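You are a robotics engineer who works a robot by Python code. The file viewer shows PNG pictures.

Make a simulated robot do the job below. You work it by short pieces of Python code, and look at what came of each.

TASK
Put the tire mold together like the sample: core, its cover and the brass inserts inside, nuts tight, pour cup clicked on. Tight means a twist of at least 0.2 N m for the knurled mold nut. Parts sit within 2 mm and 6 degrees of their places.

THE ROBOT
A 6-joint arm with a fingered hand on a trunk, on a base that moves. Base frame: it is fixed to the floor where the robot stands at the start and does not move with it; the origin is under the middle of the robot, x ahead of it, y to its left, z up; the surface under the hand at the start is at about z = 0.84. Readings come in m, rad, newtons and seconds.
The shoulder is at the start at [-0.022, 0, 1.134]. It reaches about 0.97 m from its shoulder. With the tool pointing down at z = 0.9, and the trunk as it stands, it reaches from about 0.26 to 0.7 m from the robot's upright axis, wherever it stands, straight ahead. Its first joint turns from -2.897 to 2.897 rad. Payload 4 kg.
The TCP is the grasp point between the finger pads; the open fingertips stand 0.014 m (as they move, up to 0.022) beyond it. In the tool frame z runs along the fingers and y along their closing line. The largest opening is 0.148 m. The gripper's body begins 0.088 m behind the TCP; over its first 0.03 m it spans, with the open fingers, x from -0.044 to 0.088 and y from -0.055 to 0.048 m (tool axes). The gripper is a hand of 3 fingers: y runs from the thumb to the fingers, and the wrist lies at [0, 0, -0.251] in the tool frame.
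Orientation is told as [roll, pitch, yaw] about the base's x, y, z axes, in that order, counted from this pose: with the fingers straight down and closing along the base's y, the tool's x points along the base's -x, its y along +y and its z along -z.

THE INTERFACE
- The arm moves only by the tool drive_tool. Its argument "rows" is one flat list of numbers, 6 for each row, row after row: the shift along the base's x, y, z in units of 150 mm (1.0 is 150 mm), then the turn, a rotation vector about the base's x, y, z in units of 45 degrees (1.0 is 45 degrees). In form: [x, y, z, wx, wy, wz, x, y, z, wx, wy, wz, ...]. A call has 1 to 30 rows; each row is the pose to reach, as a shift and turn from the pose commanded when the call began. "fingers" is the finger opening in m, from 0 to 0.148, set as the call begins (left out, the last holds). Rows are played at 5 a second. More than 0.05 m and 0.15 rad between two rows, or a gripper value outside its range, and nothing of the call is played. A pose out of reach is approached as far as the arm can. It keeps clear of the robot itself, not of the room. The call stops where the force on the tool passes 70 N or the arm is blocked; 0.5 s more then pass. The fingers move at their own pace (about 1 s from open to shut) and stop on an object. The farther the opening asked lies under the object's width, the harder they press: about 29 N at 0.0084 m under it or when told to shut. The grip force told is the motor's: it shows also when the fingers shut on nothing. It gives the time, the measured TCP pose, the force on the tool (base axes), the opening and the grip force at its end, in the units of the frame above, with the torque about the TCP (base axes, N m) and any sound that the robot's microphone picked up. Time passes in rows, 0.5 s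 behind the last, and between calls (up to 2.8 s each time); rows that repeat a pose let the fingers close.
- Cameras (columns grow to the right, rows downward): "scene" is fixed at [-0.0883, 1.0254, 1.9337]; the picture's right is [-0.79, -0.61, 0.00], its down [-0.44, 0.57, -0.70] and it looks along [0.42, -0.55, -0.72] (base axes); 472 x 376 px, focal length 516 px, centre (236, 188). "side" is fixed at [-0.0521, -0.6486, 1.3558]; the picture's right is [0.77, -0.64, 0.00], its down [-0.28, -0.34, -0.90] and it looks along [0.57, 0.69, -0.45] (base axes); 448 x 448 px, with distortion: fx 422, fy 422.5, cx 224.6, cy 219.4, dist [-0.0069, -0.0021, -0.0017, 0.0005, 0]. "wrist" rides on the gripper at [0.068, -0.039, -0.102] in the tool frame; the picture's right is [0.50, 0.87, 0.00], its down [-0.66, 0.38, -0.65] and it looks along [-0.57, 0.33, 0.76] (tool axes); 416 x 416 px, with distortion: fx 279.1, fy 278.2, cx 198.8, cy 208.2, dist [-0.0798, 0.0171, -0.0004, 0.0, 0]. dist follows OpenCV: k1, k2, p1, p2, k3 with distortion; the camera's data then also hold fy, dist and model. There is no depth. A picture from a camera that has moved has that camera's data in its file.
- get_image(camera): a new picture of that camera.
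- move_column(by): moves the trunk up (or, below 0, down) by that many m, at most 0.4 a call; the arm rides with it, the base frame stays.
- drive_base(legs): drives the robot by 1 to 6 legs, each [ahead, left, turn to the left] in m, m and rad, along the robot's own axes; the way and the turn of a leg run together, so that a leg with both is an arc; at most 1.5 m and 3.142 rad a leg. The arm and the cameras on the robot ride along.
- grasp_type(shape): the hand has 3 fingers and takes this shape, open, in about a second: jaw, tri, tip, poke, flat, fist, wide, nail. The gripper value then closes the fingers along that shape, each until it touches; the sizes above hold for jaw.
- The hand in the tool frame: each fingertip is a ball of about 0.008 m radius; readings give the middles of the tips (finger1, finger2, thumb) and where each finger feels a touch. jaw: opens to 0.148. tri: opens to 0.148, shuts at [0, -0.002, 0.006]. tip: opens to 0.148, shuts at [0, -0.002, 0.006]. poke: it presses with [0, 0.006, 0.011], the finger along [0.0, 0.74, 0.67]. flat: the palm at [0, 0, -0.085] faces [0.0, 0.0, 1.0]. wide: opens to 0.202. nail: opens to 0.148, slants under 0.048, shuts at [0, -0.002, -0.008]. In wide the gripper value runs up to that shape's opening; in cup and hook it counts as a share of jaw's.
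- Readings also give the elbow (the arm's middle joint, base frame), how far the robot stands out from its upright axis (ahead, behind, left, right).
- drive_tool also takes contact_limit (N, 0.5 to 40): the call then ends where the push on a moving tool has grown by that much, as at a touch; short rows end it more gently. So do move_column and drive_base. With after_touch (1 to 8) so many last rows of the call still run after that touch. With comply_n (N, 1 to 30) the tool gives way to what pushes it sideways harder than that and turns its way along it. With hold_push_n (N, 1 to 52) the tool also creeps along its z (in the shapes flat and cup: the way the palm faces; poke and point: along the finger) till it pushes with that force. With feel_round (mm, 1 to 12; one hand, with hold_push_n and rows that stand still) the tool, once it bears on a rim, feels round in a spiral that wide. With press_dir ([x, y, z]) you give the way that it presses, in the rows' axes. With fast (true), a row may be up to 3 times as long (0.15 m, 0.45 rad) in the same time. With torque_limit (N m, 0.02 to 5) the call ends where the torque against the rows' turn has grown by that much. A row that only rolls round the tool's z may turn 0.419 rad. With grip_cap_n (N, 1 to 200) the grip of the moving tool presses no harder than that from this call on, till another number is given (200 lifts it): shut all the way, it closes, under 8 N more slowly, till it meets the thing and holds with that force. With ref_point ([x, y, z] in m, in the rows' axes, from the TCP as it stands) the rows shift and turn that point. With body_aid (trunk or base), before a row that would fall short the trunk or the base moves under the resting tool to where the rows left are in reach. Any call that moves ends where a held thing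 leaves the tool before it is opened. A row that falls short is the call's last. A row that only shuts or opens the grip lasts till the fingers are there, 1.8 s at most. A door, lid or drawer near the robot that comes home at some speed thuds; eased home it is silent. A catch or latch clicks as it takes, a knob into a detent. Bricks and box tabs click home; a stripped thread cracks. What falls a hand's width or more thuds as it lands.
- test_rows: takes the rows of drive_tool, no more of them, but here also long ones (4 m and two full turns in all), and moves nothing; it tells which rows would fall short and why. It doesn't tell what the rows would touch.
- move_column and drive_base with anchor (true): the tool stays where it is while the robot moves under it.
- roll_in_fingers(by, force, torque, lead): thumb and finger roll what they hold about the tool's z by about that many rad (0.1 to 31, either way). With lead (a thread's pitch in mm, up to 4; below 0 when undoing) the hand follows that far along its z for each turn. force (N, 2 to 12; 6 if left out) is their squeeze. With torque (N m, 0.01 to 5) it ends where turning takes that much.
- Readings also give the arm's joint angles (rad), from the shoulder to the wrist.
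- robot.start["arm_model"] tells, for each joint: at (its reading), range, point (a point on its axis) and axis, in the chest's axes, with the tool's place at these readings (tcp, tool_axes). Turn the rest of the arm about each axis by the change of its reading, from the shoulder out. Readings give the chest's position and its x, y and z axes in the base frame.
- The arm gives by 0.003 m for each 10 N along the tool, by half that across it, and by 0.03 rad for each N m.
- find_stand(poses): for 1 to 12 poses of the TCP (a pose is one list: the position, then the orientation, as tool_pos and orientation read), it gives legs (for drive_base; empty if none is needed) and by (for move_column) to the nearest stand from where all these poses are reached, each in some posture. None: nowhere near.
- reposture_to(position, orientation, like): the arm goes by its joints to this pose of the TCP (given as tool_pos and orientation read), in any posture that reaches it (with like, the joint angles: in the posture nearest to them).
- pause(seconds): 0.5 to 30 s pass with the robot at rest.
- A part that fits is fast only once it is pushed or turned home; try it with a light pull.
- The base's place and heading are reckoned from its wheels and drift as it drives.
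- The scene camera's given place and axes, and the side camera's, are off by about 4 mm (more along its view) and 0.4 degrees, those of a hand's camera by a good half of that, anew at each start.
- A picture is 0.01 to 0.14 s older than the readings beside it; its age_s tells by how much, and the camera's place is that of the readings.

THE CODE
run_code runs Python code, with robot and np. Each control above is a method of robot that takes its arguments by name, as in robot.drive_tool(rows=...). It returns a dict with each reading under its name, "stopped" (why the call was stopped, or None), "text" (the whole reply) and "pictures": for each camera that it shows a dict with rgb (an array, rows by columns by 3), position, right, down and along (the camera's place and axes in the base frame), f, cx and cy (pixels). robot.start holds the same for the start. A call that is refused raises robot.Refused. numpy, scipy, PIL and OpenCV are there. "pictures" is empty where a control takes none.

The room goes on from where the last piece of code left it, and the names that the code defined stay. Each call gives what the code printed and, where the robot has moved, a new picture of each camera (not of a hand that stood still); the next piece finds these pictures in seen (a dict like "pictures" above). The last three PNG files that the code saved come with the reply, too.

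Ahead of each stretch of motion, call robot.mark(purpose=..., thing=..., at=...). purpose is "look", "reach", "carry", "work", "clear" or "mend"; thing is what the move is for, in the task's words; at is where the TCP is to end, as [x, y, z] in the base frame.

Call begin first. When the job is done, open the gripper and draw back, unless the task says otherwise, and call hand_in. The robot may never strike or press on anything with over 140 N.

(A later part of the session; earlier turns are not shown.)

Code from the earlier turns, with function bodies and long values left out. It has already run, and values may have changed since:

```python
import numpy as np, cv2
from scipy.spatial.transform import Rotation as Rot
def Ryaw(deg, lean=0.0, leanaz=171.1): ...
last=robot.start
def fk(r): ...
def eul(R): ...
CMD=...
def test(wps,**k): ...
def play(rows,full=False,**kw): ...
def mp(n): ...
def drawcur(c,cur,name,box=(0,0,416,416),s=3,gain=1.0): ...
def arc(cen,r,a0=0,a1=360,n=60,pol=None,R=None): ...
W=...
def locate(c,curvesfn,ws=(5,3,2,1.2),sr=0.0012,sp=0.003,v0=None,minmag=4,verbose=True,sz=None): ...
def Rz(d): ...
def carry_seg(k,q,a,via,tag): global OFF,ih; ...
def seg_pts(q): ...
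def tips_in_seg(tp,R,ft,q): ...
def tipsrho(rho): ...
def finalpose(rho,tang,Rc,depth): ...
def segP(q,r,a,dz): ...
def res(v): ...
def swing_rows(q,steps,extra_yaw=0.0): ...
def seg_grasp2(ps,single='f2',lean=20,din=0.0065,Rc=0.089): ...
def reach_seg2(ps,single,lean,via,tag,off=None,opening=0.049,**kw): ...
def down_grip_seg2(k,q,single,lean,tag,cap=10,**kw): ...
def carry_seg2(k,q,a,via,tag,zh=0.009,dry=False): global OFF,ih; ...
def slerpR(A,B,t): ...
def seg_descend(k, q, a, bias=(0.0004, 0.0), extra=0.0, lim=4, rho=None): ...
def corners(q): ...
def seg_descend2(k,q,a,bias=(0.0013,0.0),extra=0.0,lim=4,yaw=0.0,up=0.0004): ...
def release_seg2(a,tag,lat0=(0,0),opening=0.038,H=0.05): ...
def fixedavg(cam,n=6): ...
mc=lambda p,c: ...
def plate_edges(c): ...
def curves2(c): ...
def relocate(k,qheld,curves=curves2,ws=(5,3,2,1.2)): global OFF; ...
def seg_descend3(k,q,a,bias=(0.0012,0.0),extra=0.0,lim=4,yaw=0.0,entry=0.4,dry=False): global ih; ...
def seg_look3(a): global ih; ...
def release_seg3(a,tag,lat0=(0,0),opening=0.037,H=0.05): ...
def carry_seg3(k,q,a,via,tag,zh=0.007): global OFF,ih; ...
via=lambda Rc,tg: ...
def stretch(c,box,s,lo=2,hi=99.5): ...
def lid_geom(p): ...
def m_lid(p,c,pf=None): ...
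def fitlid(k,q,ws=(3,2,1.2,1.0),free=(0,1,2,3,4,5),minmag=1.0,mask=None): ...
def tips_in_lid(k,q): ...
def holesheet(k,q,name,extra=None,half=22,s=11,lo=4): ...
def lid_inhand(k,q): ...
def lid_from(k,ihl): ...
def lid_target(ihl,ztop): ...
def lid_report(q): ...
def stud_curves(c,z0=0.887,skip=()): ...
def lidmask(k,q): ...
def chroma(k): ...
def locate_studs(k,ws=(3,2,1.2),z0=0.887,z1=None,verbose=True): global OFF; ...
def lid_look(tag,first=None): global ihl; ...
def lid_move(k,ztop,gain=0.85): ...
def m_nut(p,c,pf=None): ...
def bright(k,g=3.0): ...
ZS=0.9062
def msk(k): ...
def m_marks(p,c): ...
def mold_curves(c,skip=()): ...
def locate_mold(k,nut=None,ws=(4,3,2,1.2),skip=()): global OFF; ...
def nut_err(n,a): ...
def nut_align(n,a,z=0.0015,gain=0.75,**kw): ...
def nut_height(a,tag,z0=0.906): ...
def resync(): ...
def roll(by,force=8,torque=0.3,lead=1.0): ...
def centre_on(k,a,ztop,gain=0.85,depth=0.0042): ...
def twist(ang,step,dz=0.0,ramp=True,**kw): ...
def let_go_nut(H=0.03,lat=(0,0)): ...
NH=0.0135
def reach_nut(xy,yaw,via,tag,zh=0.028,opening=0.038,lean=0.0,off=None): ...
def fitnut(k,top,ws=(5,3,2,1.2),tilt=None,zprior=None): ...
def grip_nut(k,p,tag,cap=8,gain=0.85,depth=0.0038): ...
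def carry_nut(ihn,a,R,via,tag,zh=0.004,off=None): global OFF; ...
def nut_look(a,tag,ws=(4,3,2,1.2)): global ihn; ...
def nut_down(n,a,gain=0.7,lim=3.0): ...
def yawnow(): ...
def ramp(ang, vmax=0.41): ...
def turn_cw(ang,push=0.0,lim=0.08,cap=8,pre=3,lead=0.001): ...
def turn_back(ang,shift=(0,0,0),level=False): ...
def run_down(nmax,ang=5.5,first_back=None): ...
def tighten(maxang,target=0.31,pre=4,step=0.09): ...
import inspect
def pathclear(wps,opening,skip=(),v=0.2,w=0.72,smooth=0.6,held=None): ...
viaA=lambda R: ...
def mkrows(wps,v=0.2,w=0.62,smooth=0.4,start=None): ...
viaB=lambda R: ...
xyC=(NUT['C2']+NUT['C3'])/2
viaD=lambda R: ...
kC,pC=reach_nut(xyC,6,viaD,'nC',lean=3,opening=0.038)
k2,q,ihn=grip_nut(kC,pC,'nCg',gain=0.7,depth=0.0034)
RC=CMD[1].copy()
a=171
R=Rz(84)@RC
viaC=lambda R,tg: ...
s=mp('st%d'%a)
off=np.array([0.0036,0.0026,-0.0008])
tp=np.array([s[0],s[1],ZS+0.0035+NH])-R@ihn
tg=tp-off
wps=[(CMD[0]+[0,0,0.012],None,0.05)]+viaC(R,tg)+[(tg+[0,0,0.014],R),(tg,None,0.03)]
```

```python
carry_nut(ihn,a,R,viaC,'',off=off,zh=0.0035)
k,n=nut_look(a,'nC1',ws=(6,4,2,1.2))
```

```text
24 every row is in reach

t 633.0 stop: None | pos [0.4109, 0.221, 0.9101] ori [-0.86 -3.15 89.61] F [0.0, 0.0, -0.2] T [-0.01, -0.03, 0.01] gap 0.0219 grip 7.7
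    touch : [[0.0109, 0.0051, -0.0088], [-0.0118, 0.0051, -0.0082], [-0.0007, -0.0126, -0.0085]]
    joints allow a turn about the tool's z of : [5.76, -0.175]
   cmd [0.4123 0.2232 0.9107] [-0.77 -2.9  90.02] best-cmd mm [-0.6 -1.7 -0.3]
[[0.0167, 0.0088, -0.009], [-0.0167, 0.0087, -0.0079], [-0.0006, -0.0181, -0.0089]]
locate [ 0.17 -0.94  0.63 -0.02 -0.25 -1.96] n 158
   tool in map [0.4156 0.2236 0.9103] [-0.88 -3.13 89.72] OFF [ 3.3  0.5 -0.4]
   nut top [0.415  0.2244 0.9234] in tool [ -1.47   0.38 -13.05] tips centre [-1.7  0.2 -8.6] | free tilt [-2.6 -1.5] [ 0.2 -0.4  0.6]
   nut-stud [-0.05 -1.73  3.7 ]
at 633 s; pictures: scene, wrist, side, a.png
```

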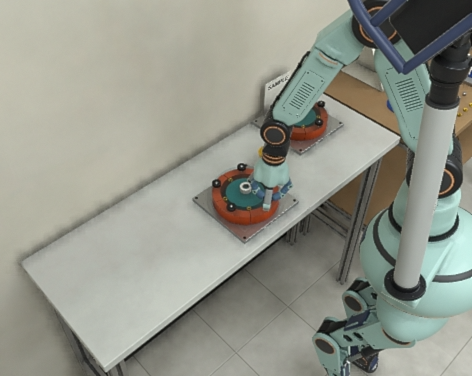

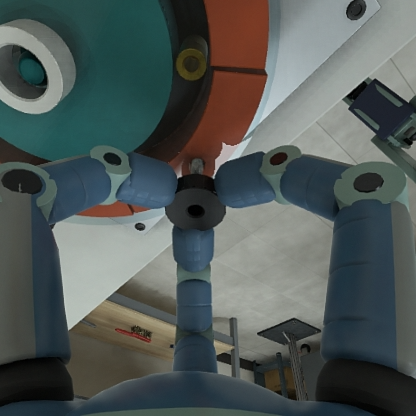

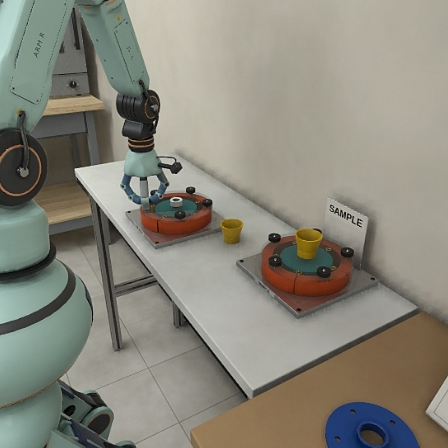

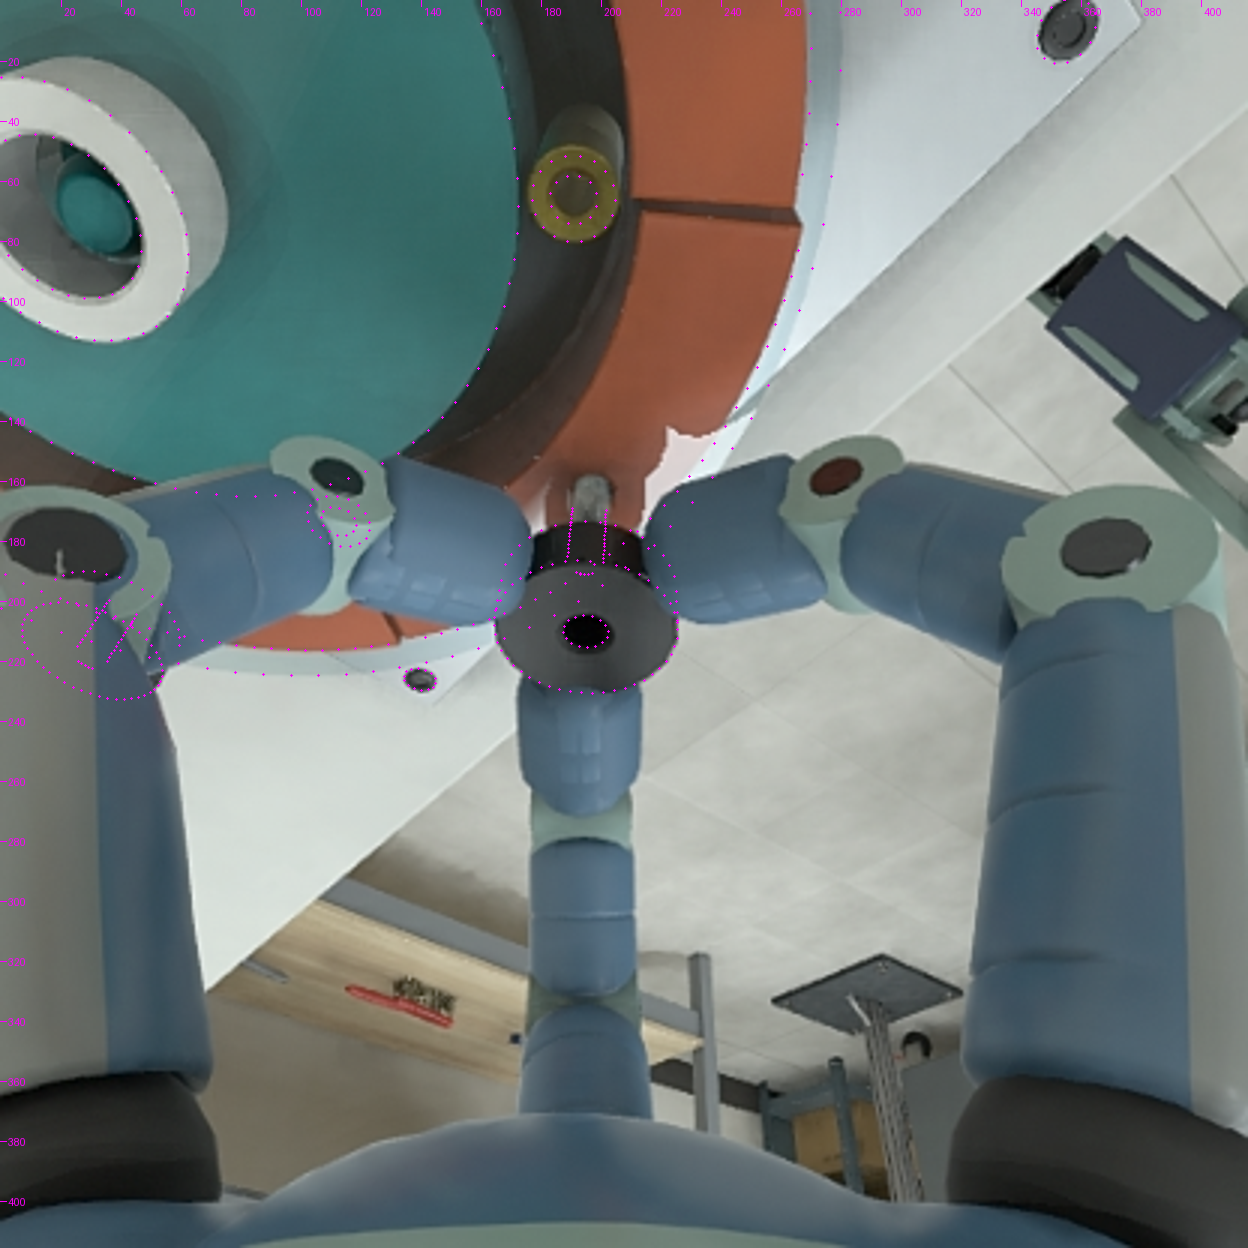

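```python
kC1,nC1=k,n
s=mp('st171')
cur=[arc(np.r_[s[:2],0.885],0.003,n=24),arc(np.r_[s[:2],0.891],0.003,n=24)]
drawcur(bright(k,1.6),cur+m_nut(n,k),'a.png',box=(165,145,230,200),s=14)
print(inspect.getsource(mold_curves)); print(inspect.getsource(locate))
k_=locate(dict(k),lambda c:mold_curves(c),ws=(4,3,2,1.5,1.2)); print(k_['tp'])
drawcur(bright(k_,1.3),mold_curves(k_),'b.png',box=(0,0,416,240),s=3)
```

```text
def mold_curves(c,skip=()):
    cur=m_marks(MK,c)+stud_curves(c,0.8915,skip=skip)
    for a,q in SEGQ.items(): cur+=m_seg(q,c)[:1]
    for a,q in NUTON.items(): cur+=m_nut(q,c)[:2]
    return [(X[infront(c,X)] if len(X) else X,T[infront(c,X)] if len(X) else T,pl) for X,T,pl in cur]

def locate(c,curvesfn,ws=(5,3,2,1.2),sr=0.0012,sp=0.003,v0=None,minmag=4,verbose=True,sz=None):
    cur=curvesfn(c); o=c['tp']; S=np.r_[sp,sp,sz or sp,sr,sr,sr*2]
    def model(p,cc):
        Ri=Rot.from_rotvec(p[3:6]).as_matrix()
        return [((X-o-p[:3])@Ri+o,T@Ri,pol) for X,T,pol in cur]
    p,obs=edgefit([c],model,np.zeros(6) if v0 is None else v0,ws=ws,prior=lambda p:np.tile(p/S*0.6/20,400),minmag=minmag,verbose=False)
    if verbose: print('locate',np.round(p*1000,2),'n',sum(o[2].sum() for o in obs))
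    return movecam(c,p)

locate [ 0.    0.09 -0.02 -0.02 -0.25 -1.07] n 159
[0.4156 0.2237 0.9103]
at 633 s; pictures: a.png, b.png
```

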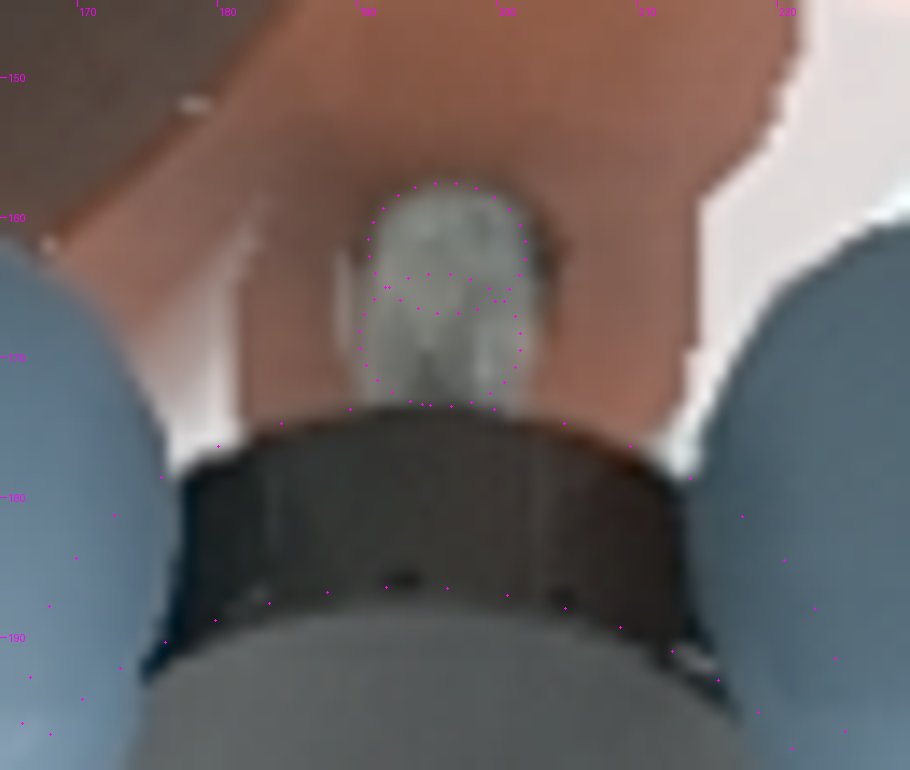

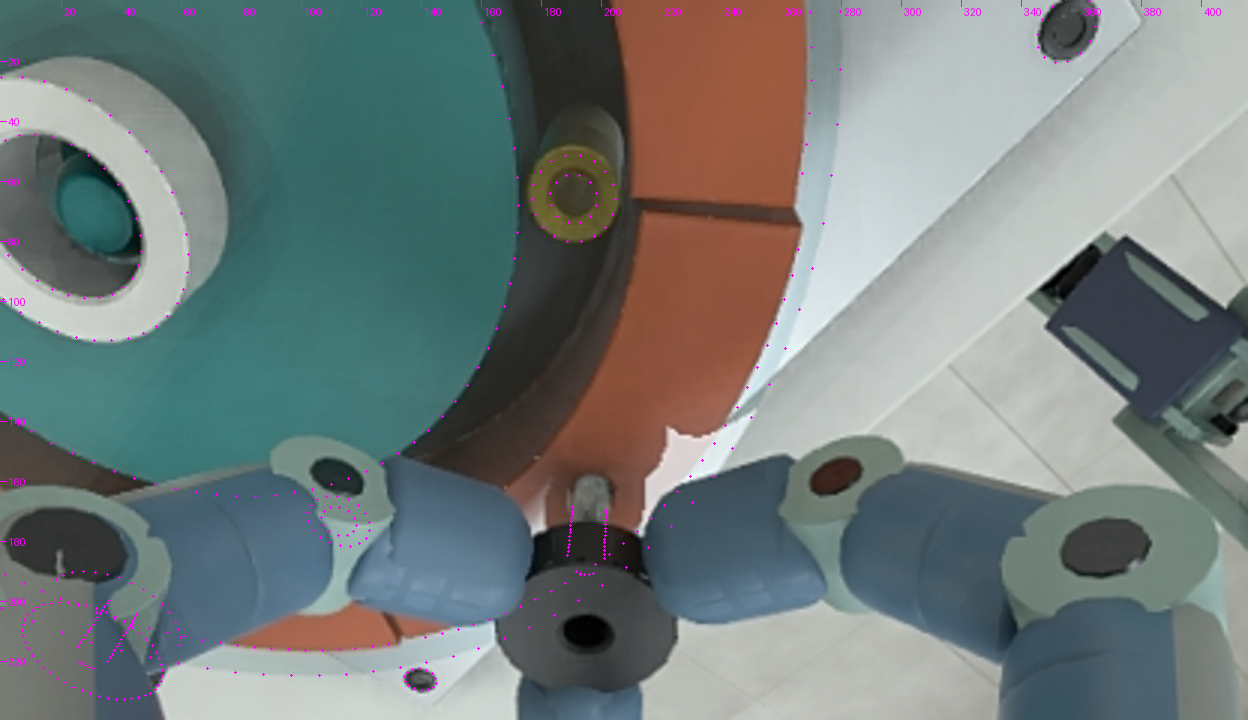

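```python
bias=np.array([0.0001,-0.0005,0]); nb=nC1.copy(); nb[:3]-=bias
nut_align(nb,a,z=0.0015,gain=0.8)
k,n=nut_look(a,'nC2')
```

```text
t 633.9 stop: None | pos [0.4123, 0.2244, 0.9085] ori [-0.86 -3.15 89.61] F [0.1, 0.9, -0.6] T [-0.01, 0.02, 0.02] gap 0.0224 grip 8.1
    touch : [[0.0108, 0.0048, -0.0093], [-0.0114, 0.0052, -0.0093], [0.0, -0.0128, -0.0091]]
    joints allow a turn about the tool's z of : [5.76, -0.175]
   cmd [0.4124 0.2241 0.9085] [-0.77 -2.9  90.02] best-cmd mm [ 0.6  0.4 -0.3]
locate [ 0.91  1.74 -0.6  -0.18 -0.23 -2.82] n 155
   tool in map [0.4167 0.2264 0.9075] [-0.9  -3.15 89.68] OFF [ 4.2  2.2 -1. ]
   nut top [0.4163 0.2268 0.9209] in tool [ -1.14   0.13 -13.38] tips centre [-1.9 -1.1 -8.9] | free tilt [-1.3 -1. ] [ 0.1 -0.2  0.3]
   nut-stud [1.22 0.64 1.21]
at 634 s; pictures: scene, wrist, side, a.png
```

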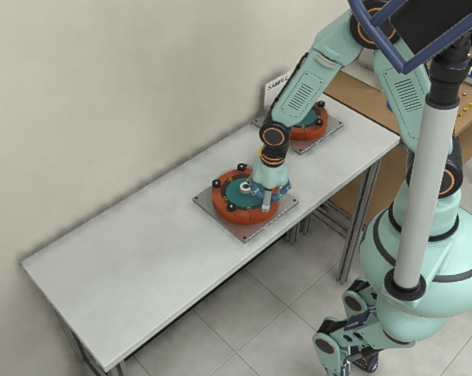

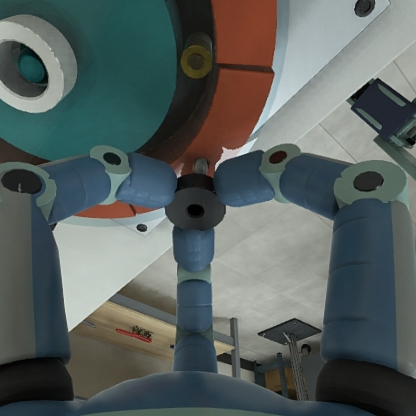

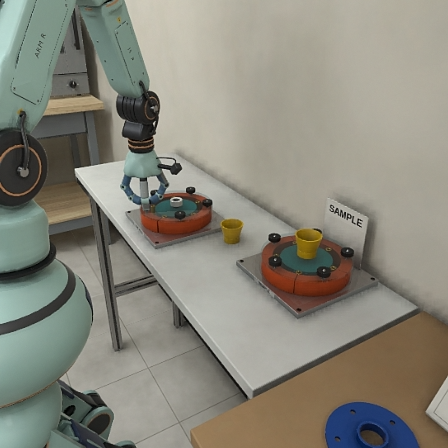

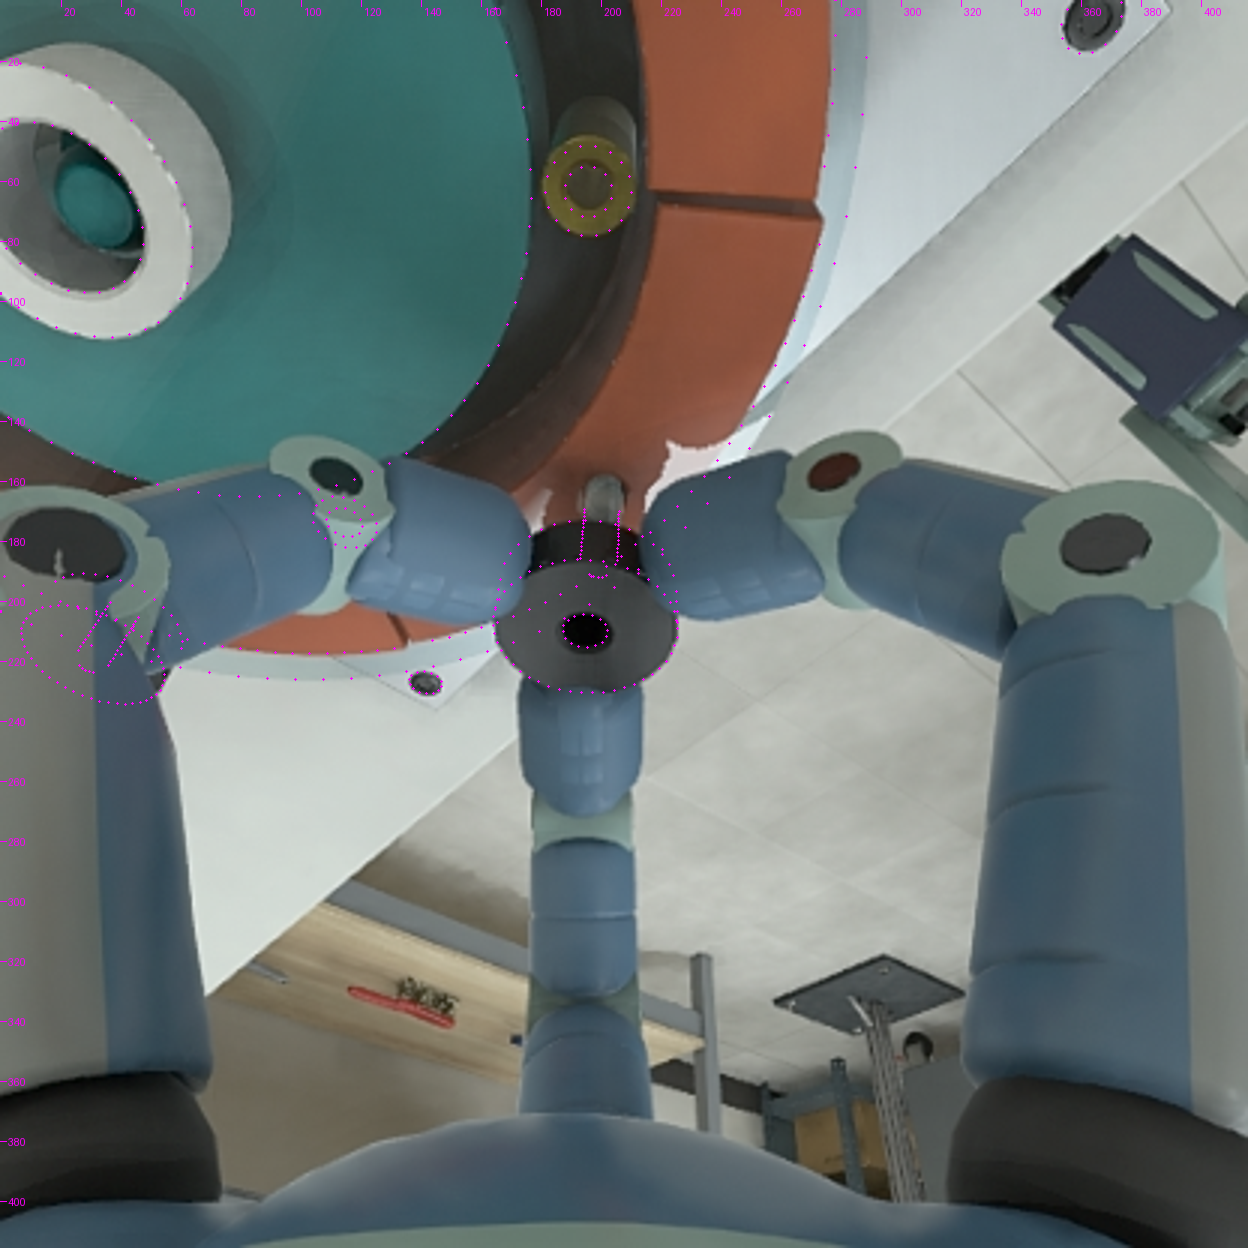

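```python
e=nut_err(n,a)-bias; z0=e[2]
zs=np.r_[0.0003,0.0015,0.003,z0+np.array([0.004,0.0065,0.0085,0.01,0.011,0.012])]
rows=np.array([np.r_[-0.7*e[:2],-z,0,0,0]/0.15 for z in zs]); play(rows,contact_limit=3.8); print(last['fingertips'])
k,n=nut_look(a,'nC3')
```

```text
t 636.6 stop: stopped in row 9: the force on the tool changed by as much as was asked; the commanded pose now lies on the row's line, as far along as the tool got | pos [0.4112, 0.2223, 0.8958] ori [-0.97 -3.15 89.61] F [0.5, 0.0, 0.3] T [0.0, -0.03, 0.01] gap 0.0227 grip 8.0
    touch : [[0.0112, 0.0043, -0.0086], [-0.0108, 0.0048, -0.0093], [-0.0003, -0.0128, -0.0091]]
    joints allow a turn about the tool's z of : [5.76, -0.175]
    stopped in row 9 : the force on the tool changed by as much as was asked; the commanded pose now lies on the row's line, as far along as the tool got
   cmd [0.4116 0.2233 0.8959] [-0.77 -2.9  90.02] best-cmd mm [ 0.  -0.6 -0. ]
[[0.017, 0.0079, -0.0093], [-0.0167, 0.008, -0.0089], [-0.0005, -0.0188, -0.0092]]
locate [-0.59 -0.15  0.68  0.26 -0.05 -3.23] n 130
   tool in map [0.4153 0.2254 0.8955] [-0.91 -3.15 89.63] OFF [ 3.7  2.1 -0.3]
   nut top [0.4154 0.2255 0.9092] in tool [ -0.83  -0.31 -13.63] tips centre [-1.4 -1.4 -9.1] | free tilt [-2.6 -0.8] [ 0.1 -0.2  0.5]
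   nut-stud [  0.28  -0.64 -10.51]
at 637 s; pictures: scene, wrist, side, a.png
```

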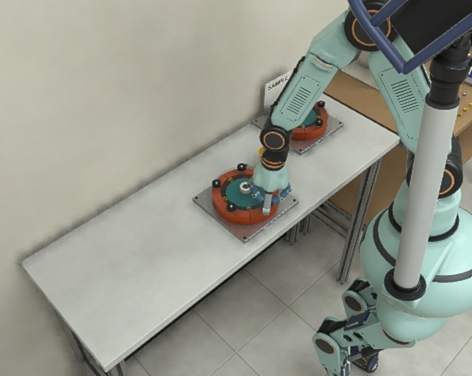

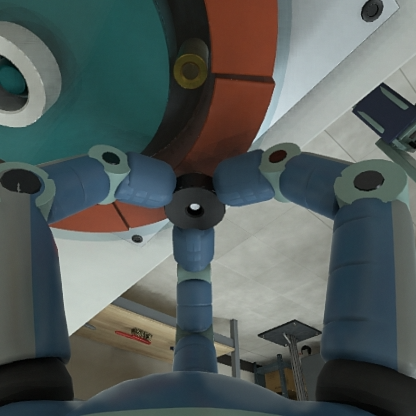

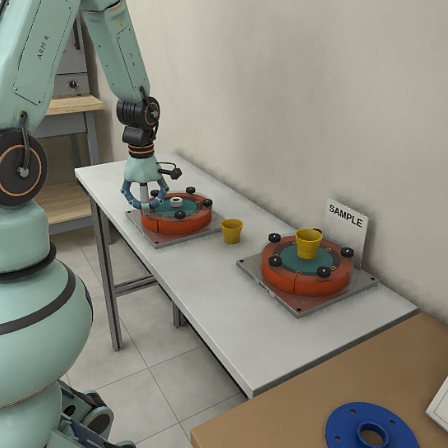

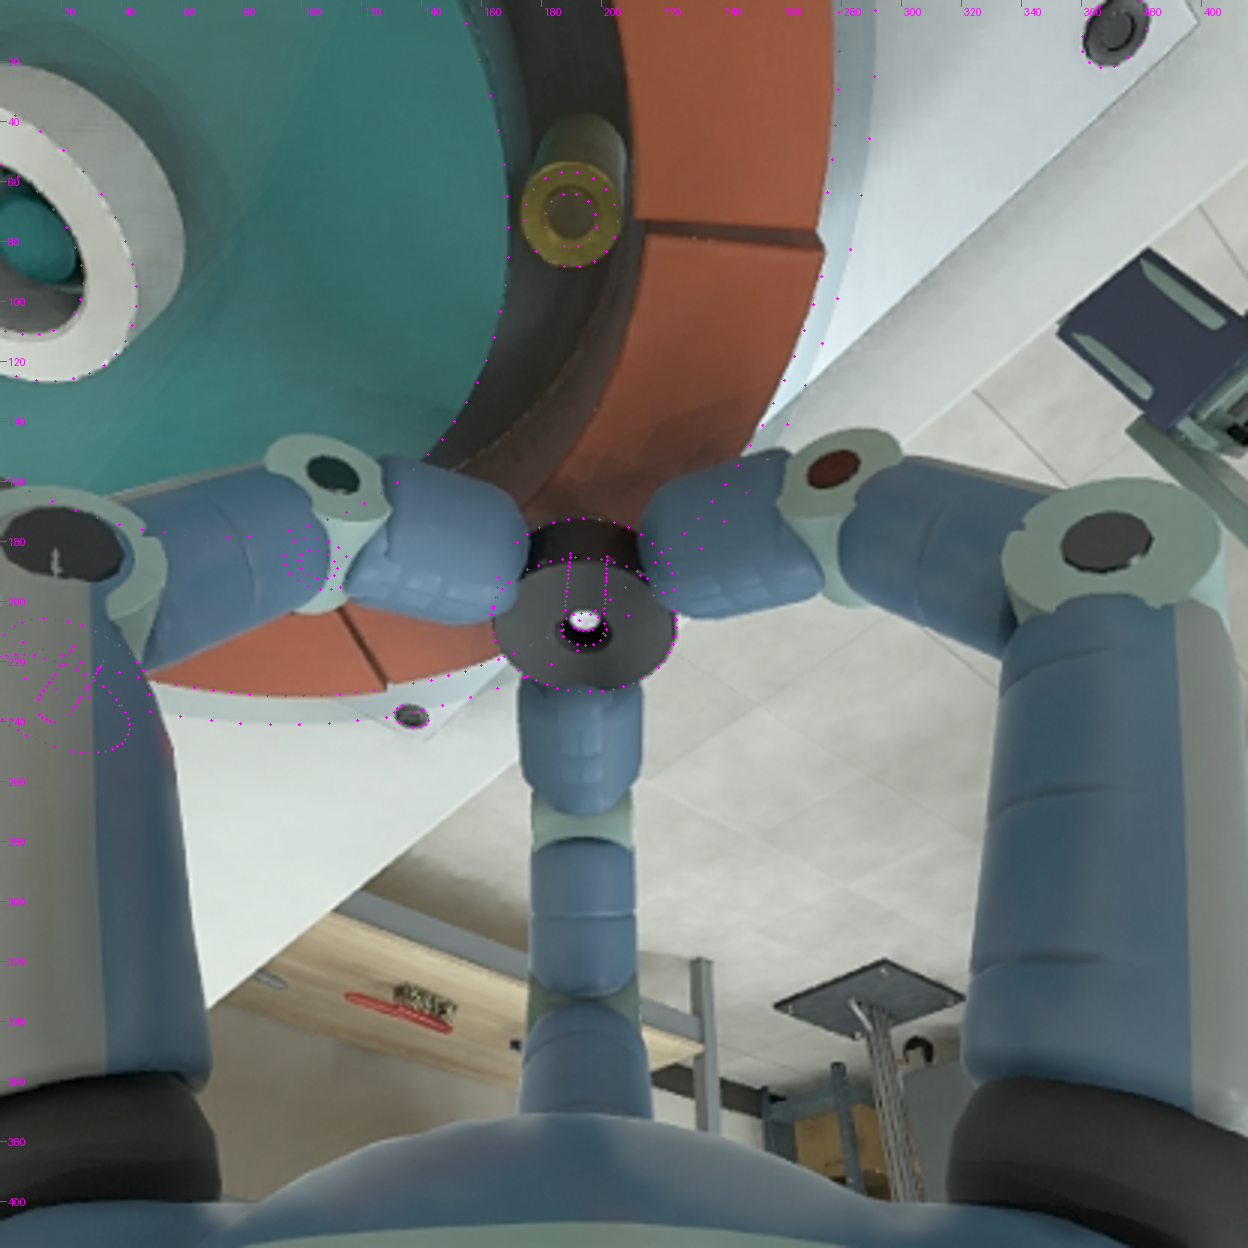

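```python
aa=ramp(5.6); t=robot.test_rows(rows=[float(x) for x in np.c_[0*aa,0*aa,0*aa,0*aa,0*aa,-aa/(np.pi/4)].ravel()])['text'].split('fingertips')[0]; print(t, np.diff(aa).max())
robot.mark(purpose='work',thing='knurled mold nut',at=list(CMD[0]-[0,0,0.0045]))
try:
    if 'every row' in t: r=turn_cw(5.6,push=0.0006); k,q=nut_height(a,'nC4',0.908)
except robot.Refused as e: print('refused',e)
```

```text
every row is in reach
 0.40000000000000036
t 640.6 stop: None | pos [0.4113, 0.2225, 0.8952] ori [ -0.86  -3.04 128.74] F [1.0, -1.3, 0.8] T [-0.01, -0.01, 0.04] gap 0.0226 grip 8.2
    touch : [[0.0112, 0.0041, -0.009], [-0.0112, 0.0046, -0.0093], [0.0006, -0.0126, -0.0087]]
    joints allow a turn about the tool's z of : [0.175, -5.76]
   turned 320.8 [[0.017, 0.0079, -0.0093], [-0.0167, 0.008, -0.0089], [-0.0005, -0.0183, -0.008]]
locate [ 0.75  0.69  1.06  0.45  0.17 -0.18] n 136
   tool in map [0.416  0.2261 0.8951] [ -0.87  -3.12 129.02] OFF [4.4 2.8 0.7]
   nut top [0.4154 0.2258 0.9085] in tool [ -0.92   0.46 -13.41] tips centre [-1.4 -1.  -8.7] | free tilt [-1.4 -3.4] [ 0.5 -0.2  0.7]
   top on axis 0.9082 nut-stud [  0.29  -0.3  -11.17]
at 641 s; pictures: scene, wrist, side, a.png, b.png
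```

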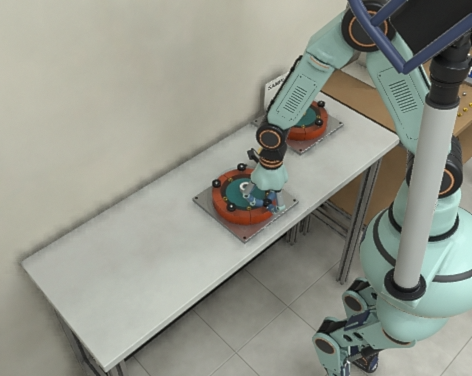

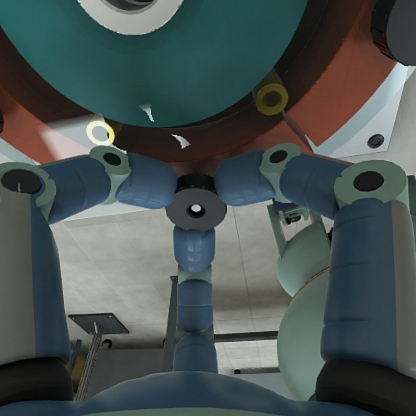

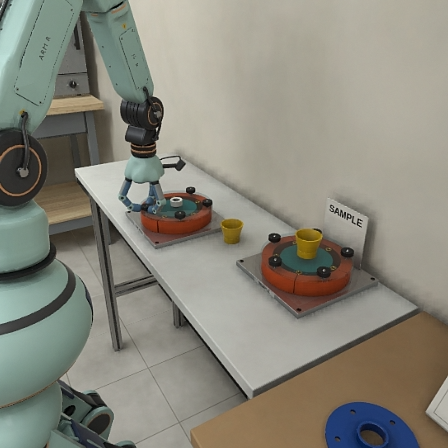

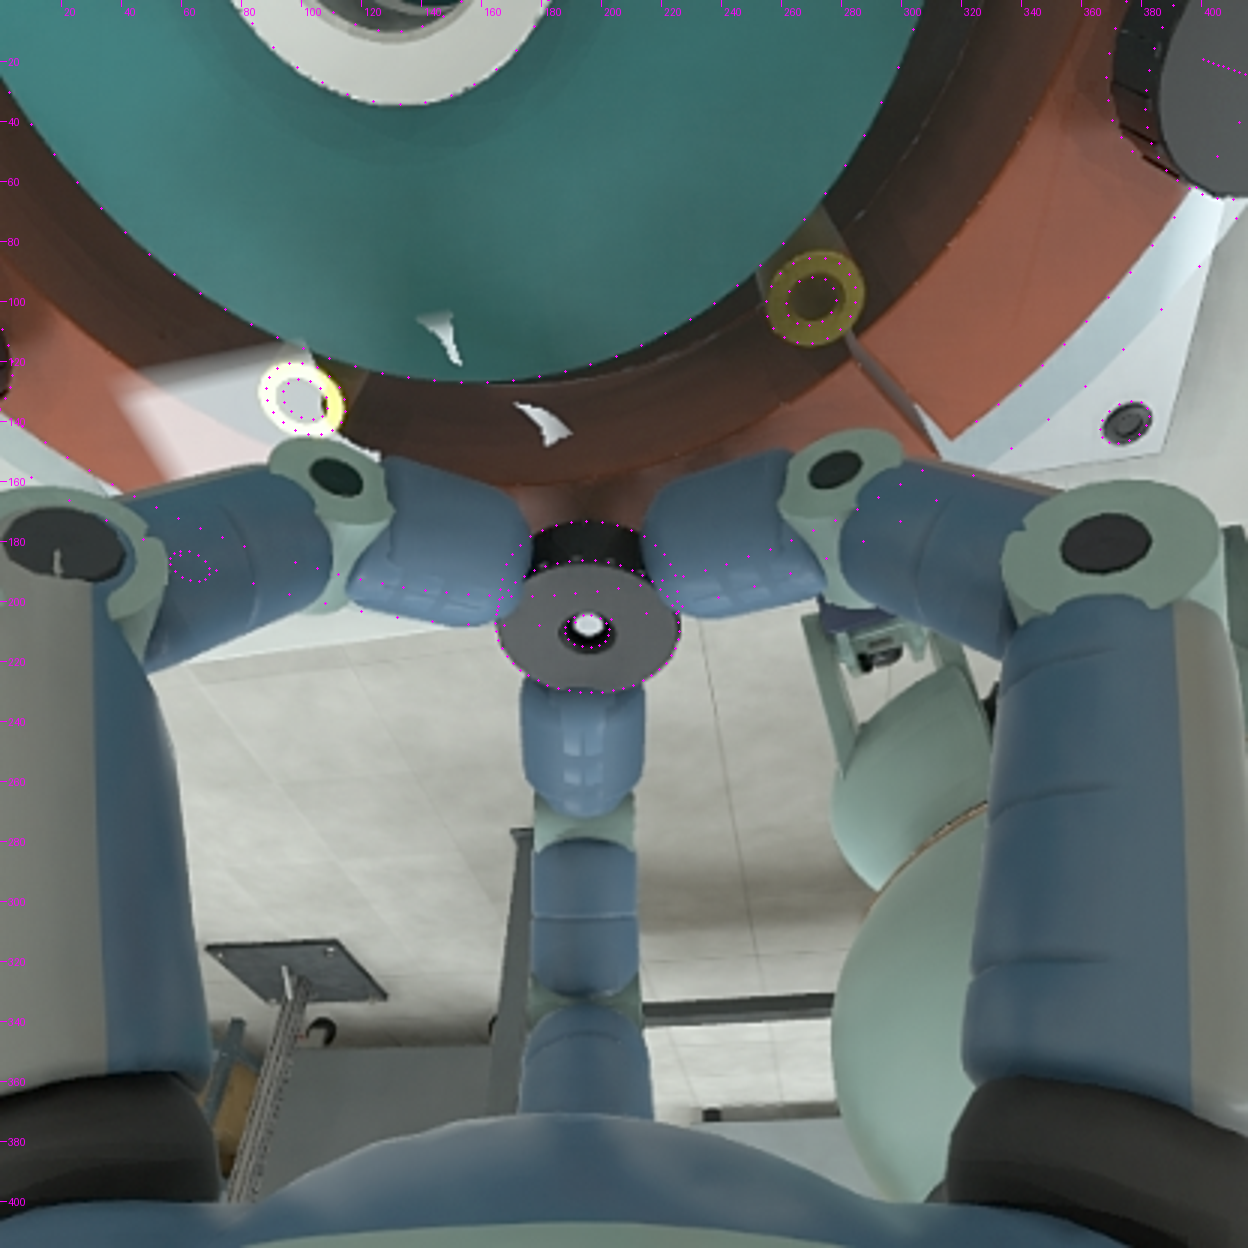

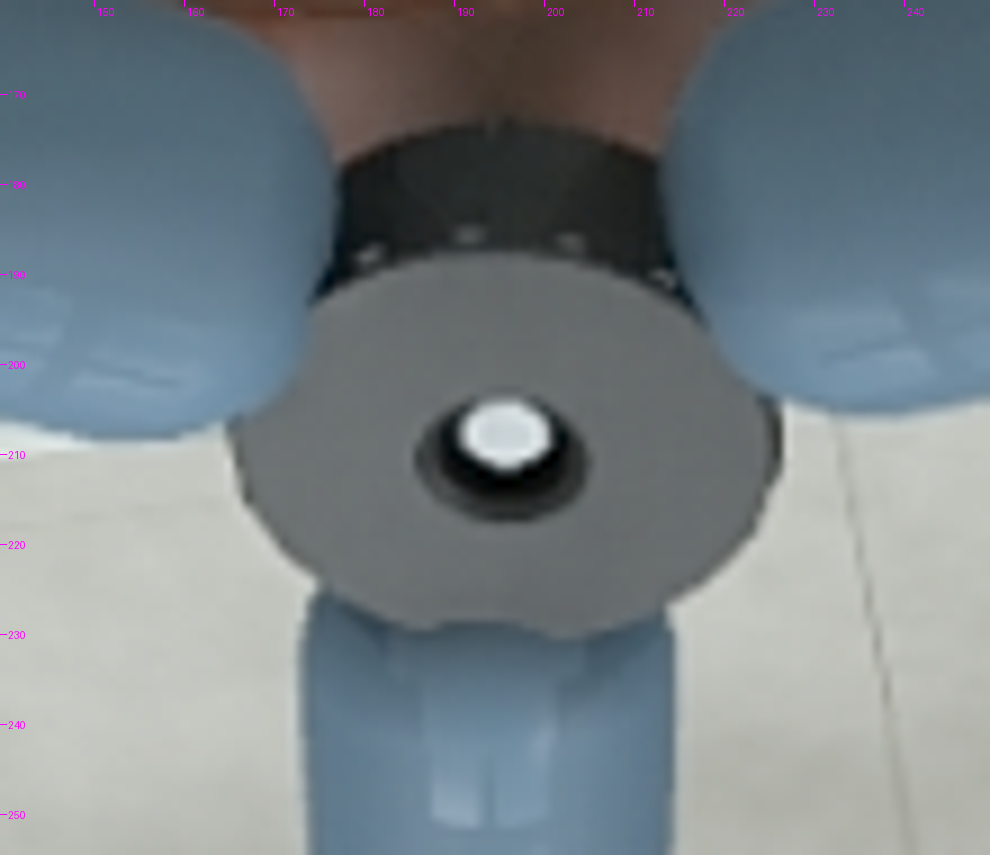

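```python
ang=5.62; Rp=CMD[1].copy(); yv=eul(Rp)[2]; L=Rot.from_matrix(Ryaw(yv)@Rp.T).as_rotvec(); print(np.rad2deg(L))
aa=np.r_[0,ramp(ang)]; f=np.clip(np.arange(len(aa))/8,0,1); rows=[]; prev=np.zeros(3)
for x,fi in zip(aa,f):
    rv=(Rot.from_rotvec([0,0,x])*Rot.from_rotvec(L*fi)).as_rotvec(); nn=np.linalg.norm(rv)
    if nn>1e-6:
        alt=rv*(1-2*np.pi/nn)
        if np.linalg.norm(alt-prev)<np.linalg.norm(rv-prev): rv=alt
    prev=rv; rows.append(np.r_[0,0,0,rv/(np.pi/4)])
rows=np.array(rows); t=robot.test_rows(rows=[float(x) for x in rows.ravel()])['text'].split('fingertips')[0]; print(t)
try:
    if 'every row' in t: play(rows,fingers=0.035)
except robot.Refused as e: print('refused',e)
```

```text
[-2.7352 -1.2323  0.0195]
every row is in reach

t 644.8 stop: None | pos [0.4113, 0.2238, 0.8952] ori [-0.06  0.   91.1 ] F [0.2, -0.3, -0.6] T [0.02, -0.02, 0.03] gap 0.0352 grip 0.1
    joints allow a turn about the tool's z of : [5.585, -0.349]
   cmd [0.4116 0.2233 0.8944] [ 0.    0.   91.17] best-cmd mm [-0.5  0.5  0.5]
at 645 s; pictures: scene, wrist, side
```

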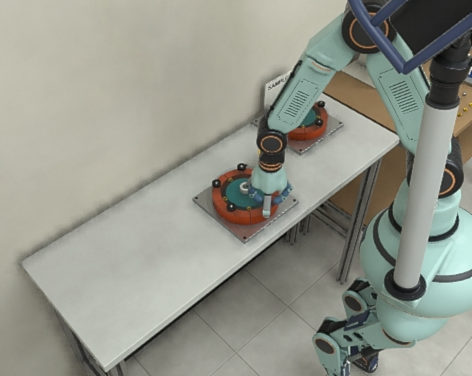

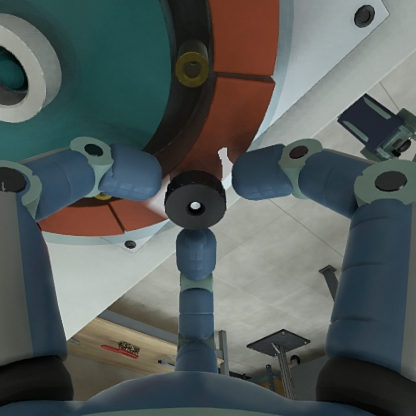

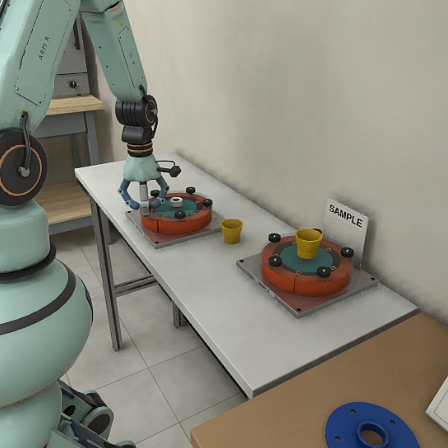

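```python
r=turn_cw(5.62)
if not r['stopped'] and np.linalg.norm(r['ft_force'])<6: r=run_down(4,5.62)
k,q=nut_height(a,'nC5',0.905)
```

```text
t 649.3 stop: None | pos [0.4103, 0.2226, 0.893] ori [  0.11   0.   128.46] F [-0.1, -4.6, 0.5] T [0.04, -0.01, 0.04] gap 0.0222 grip 8.3
    touch : [[0.0121, 0.0069, -0.0077], [-0.0112, 0.0051, -0.0091], [0.001, -0.0123, -0.009]]
    joints allow a turn about the tool's z of : [0.0, -5.934]
   turned 322.7 [[0.0167, 0.0085, -0.0073], [-0.0144, 0.0081, -0.009], [0.0001, -0.0196, -0.0089]]
t 653.6 stop: None | pos [0.4122, 0.2236, 0.8932] ori [ 0.    0.06 90.7 ] F [-0.5, 0.4, 0.4] T [-0.02, 0.0, 0.0] gap 0.0331 grip 0.1
    joints allow a turn about the tool's z of : [5.585, -0.349]
t 658.5 stop: None | pos [0.4114, 0.2231, 0.892] ori [  0.29  -0.06 128.8 ] F [0.2, -0.9, 1.2] T [0.02, -0.02, 0.02] gap 0.0226 grip 8.3
    touch : [[0.0123, 0.0059, -0.0083], [-0.0097, 0.0065, -0.0085], [-0.001, -0.0129, -0.0091]]
    joints allow a turn about the tool's z of : [0.0, -5.934]
   turned 321.9 [[0.0164, 0.0096, -0.0099], [-0.0162, 0.0093, -0.0086], [-0.0004, -0.0181, -0.0093]]
t 663.2 stop: None | pos [0.4129, 0.2246, 0.8954] ori [ 0.17 -0.11 90.7 ] F [0.3, -0.1, 0.2] T [-0.03, 0.01, -0.04] gap 0.0339 grip 0.1
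    joints allow a turn about the tool's z of : [5.585, -0.349]
t 667.7 stop: None | pos [0.4116, 0.2236, 0.8929] ori [ -0.17   0.   128.63] F [0.0, -1.5, 0.9] T [0.03, 0.02, 0.05] gap 0.0227 grip 5.6
    touch : [[0.0118, 0.0069, -0.0086], [-0.011, 0.0056, -0.0092], [0.0002, -0.0115, -0.0088]]
    joints allow a turn about the tool's z of : [0.0, -5.934]
   turned 322.0 [[0.0168, 0.0089, -0.0088], [-0.0159, 0.0087, -0.0088], [0.0, -0.0175, -0.0097]]
t 672.0 stop: None | pos [0.4116, 0.2243, 0.8932] ori [ 0.17  0.29 91.21] F [-0.3, -0.3, -0.1] T [0.01, 0.0, 0.01] gap 0.0348 grip 0.1
    joints allow a turn about the tool's z of : [5.585, -0.349]
t 676.7 stop: stopped in row 18: the torque grew by the amount asked; the commanded pose is now the measured one | pos [0.4118, 0.2222, 0.8914] ori [ -0.17  -0.17 138.83] F [0.9, -0.6, 0.8] T [0.01, 0.01, 0.15] gap 0.0215 grip 8.4
    touch : [[0.0119, 0.0052, -0.0079], [-0.0127, 0.0062, -0.0085], [0.0006, -0.0122, -0.0098]]
    joints allow a turn about the tool's z of : [0.175, -5.76]
    stopped in row 18 : the torque grew by the amount asked; the commanded pose is now the measured one
   resync [0.4123 0.2232 0.891 ] [ -0.22  -0.16 138.79] kabsch [ -0.5   0.2 138.1] best-cmd [-0.  -0.4  0.1]
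   turned 312.4 [[0.017, 0.0069, -0.009], [-0.0166, 0.0093, -0.0081], [-0.0006, -0.0181, -0.0088]]
locate [-0.18  0.24 -0.99 -0.43  0.38 -1.77] n 127
   tool in map [0.4165 0.2262 0.8908] [ -0.18  -0.18 138.93] OFF [ 4.2  3.  -0.3]
   nut top [0.4155 0.226  0.9053] in tool [ -0.67   0.81 -14.56] tips centre [-1.4 -0.7 -8.6] | free tilt [-1.1 -3.5] [ 0.3 -0.   0.5]
   top on axis 0.905 nut-stud [  0.4   -0.17 -14.37]
at 677 s; pictures: scene, wrist, side, a.png, b.png
```

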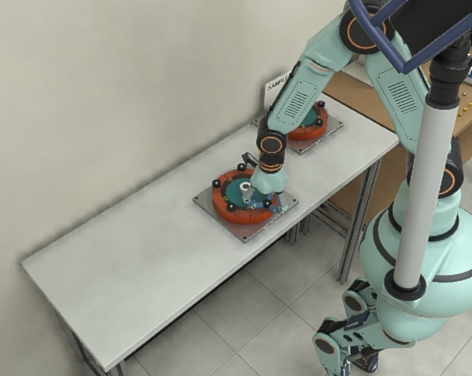

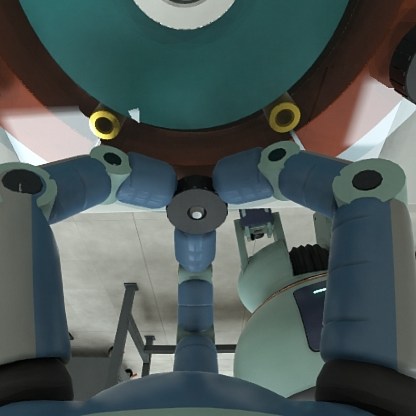

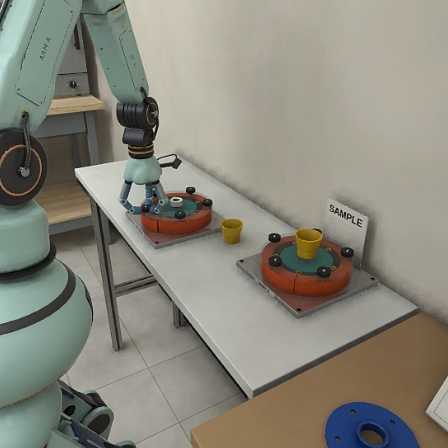

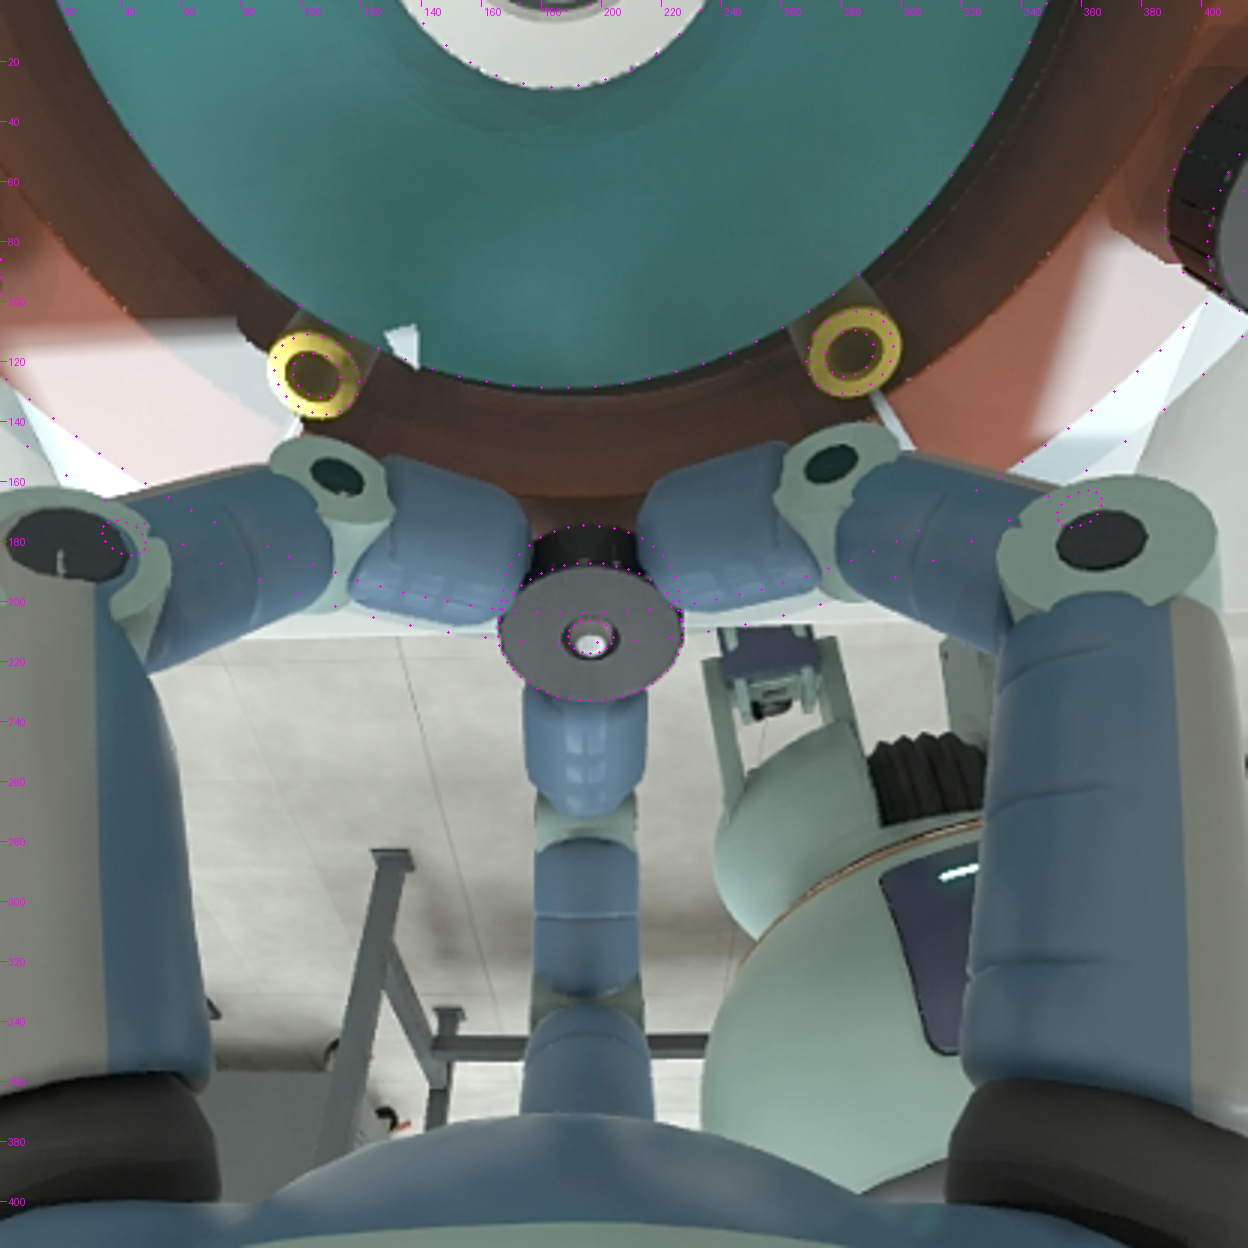

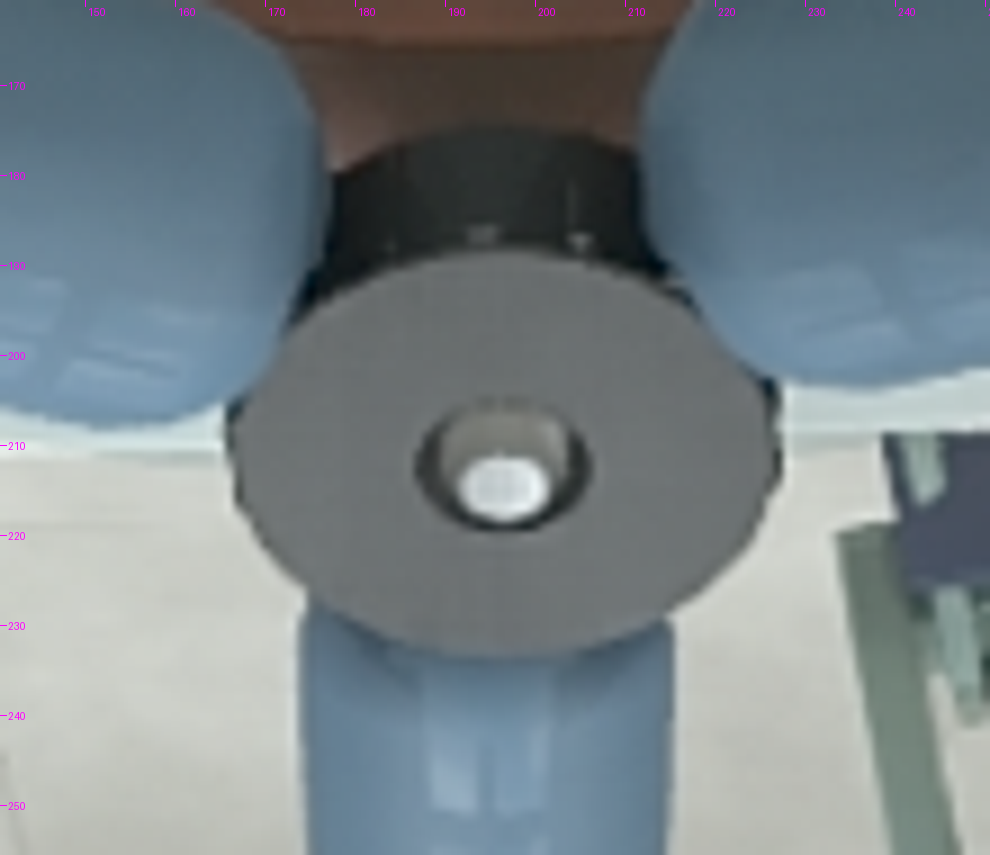

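```python
turn_back(2.0,shift=centre_on(k,a,0.9049)*[.7,.7,1])
r=tighten(2.0,target=0.30)
```

```text
centre [-0.1 -0.4  1.1]
t 679.1 stop: None | pos [0.4131, 0.2233, 0.8908] ori [   0.11   -0.17 -106.57] F [-0.3, -0.3, -0.6] T [-0.01, -0.02, -0.01] gap 0.0341 grip 0.0
    joints allow a turn about the tool's z of : [2.094, -3.84]
t 683.5 stop: stopped in row 13: the torque grew by the amount asked; the commanded pose is now the measured one | pos [0.4118, 0.2225, 0.8902] ori [  -0.11   -0.06 -147.08] F [1.3, 0.6, 0.0] T [0.0, 0.0, 0.33] gap 0.0151 grip 17.5
    touch : [[0.011, 0.0059, -0.0091], [-0.0107, 0.0071, -0.0085], [-0.0001, -0.0119, -0.0091]]
    joints allow a turn about the tool's z of : [1.396, -4.538]
    stopped in row 13 : the torque grew by the amount asked; the commanded pose is now the measured one
   resync [0.4118 0.2231 0.8905] [  -0.09   -0.01 -147.02] kabsch [   0.1   -1.1 -146.1] best-cmd [ 0.5 -0.2  0.2]
   turned 40.5 [[0.0126, 0.0079, -0.0097], [-0.0127, 0.0081, -0.0092], [0.0005, -0.0154, -0.0095]]
at 683 s; pictures: scene, wrist, side
```

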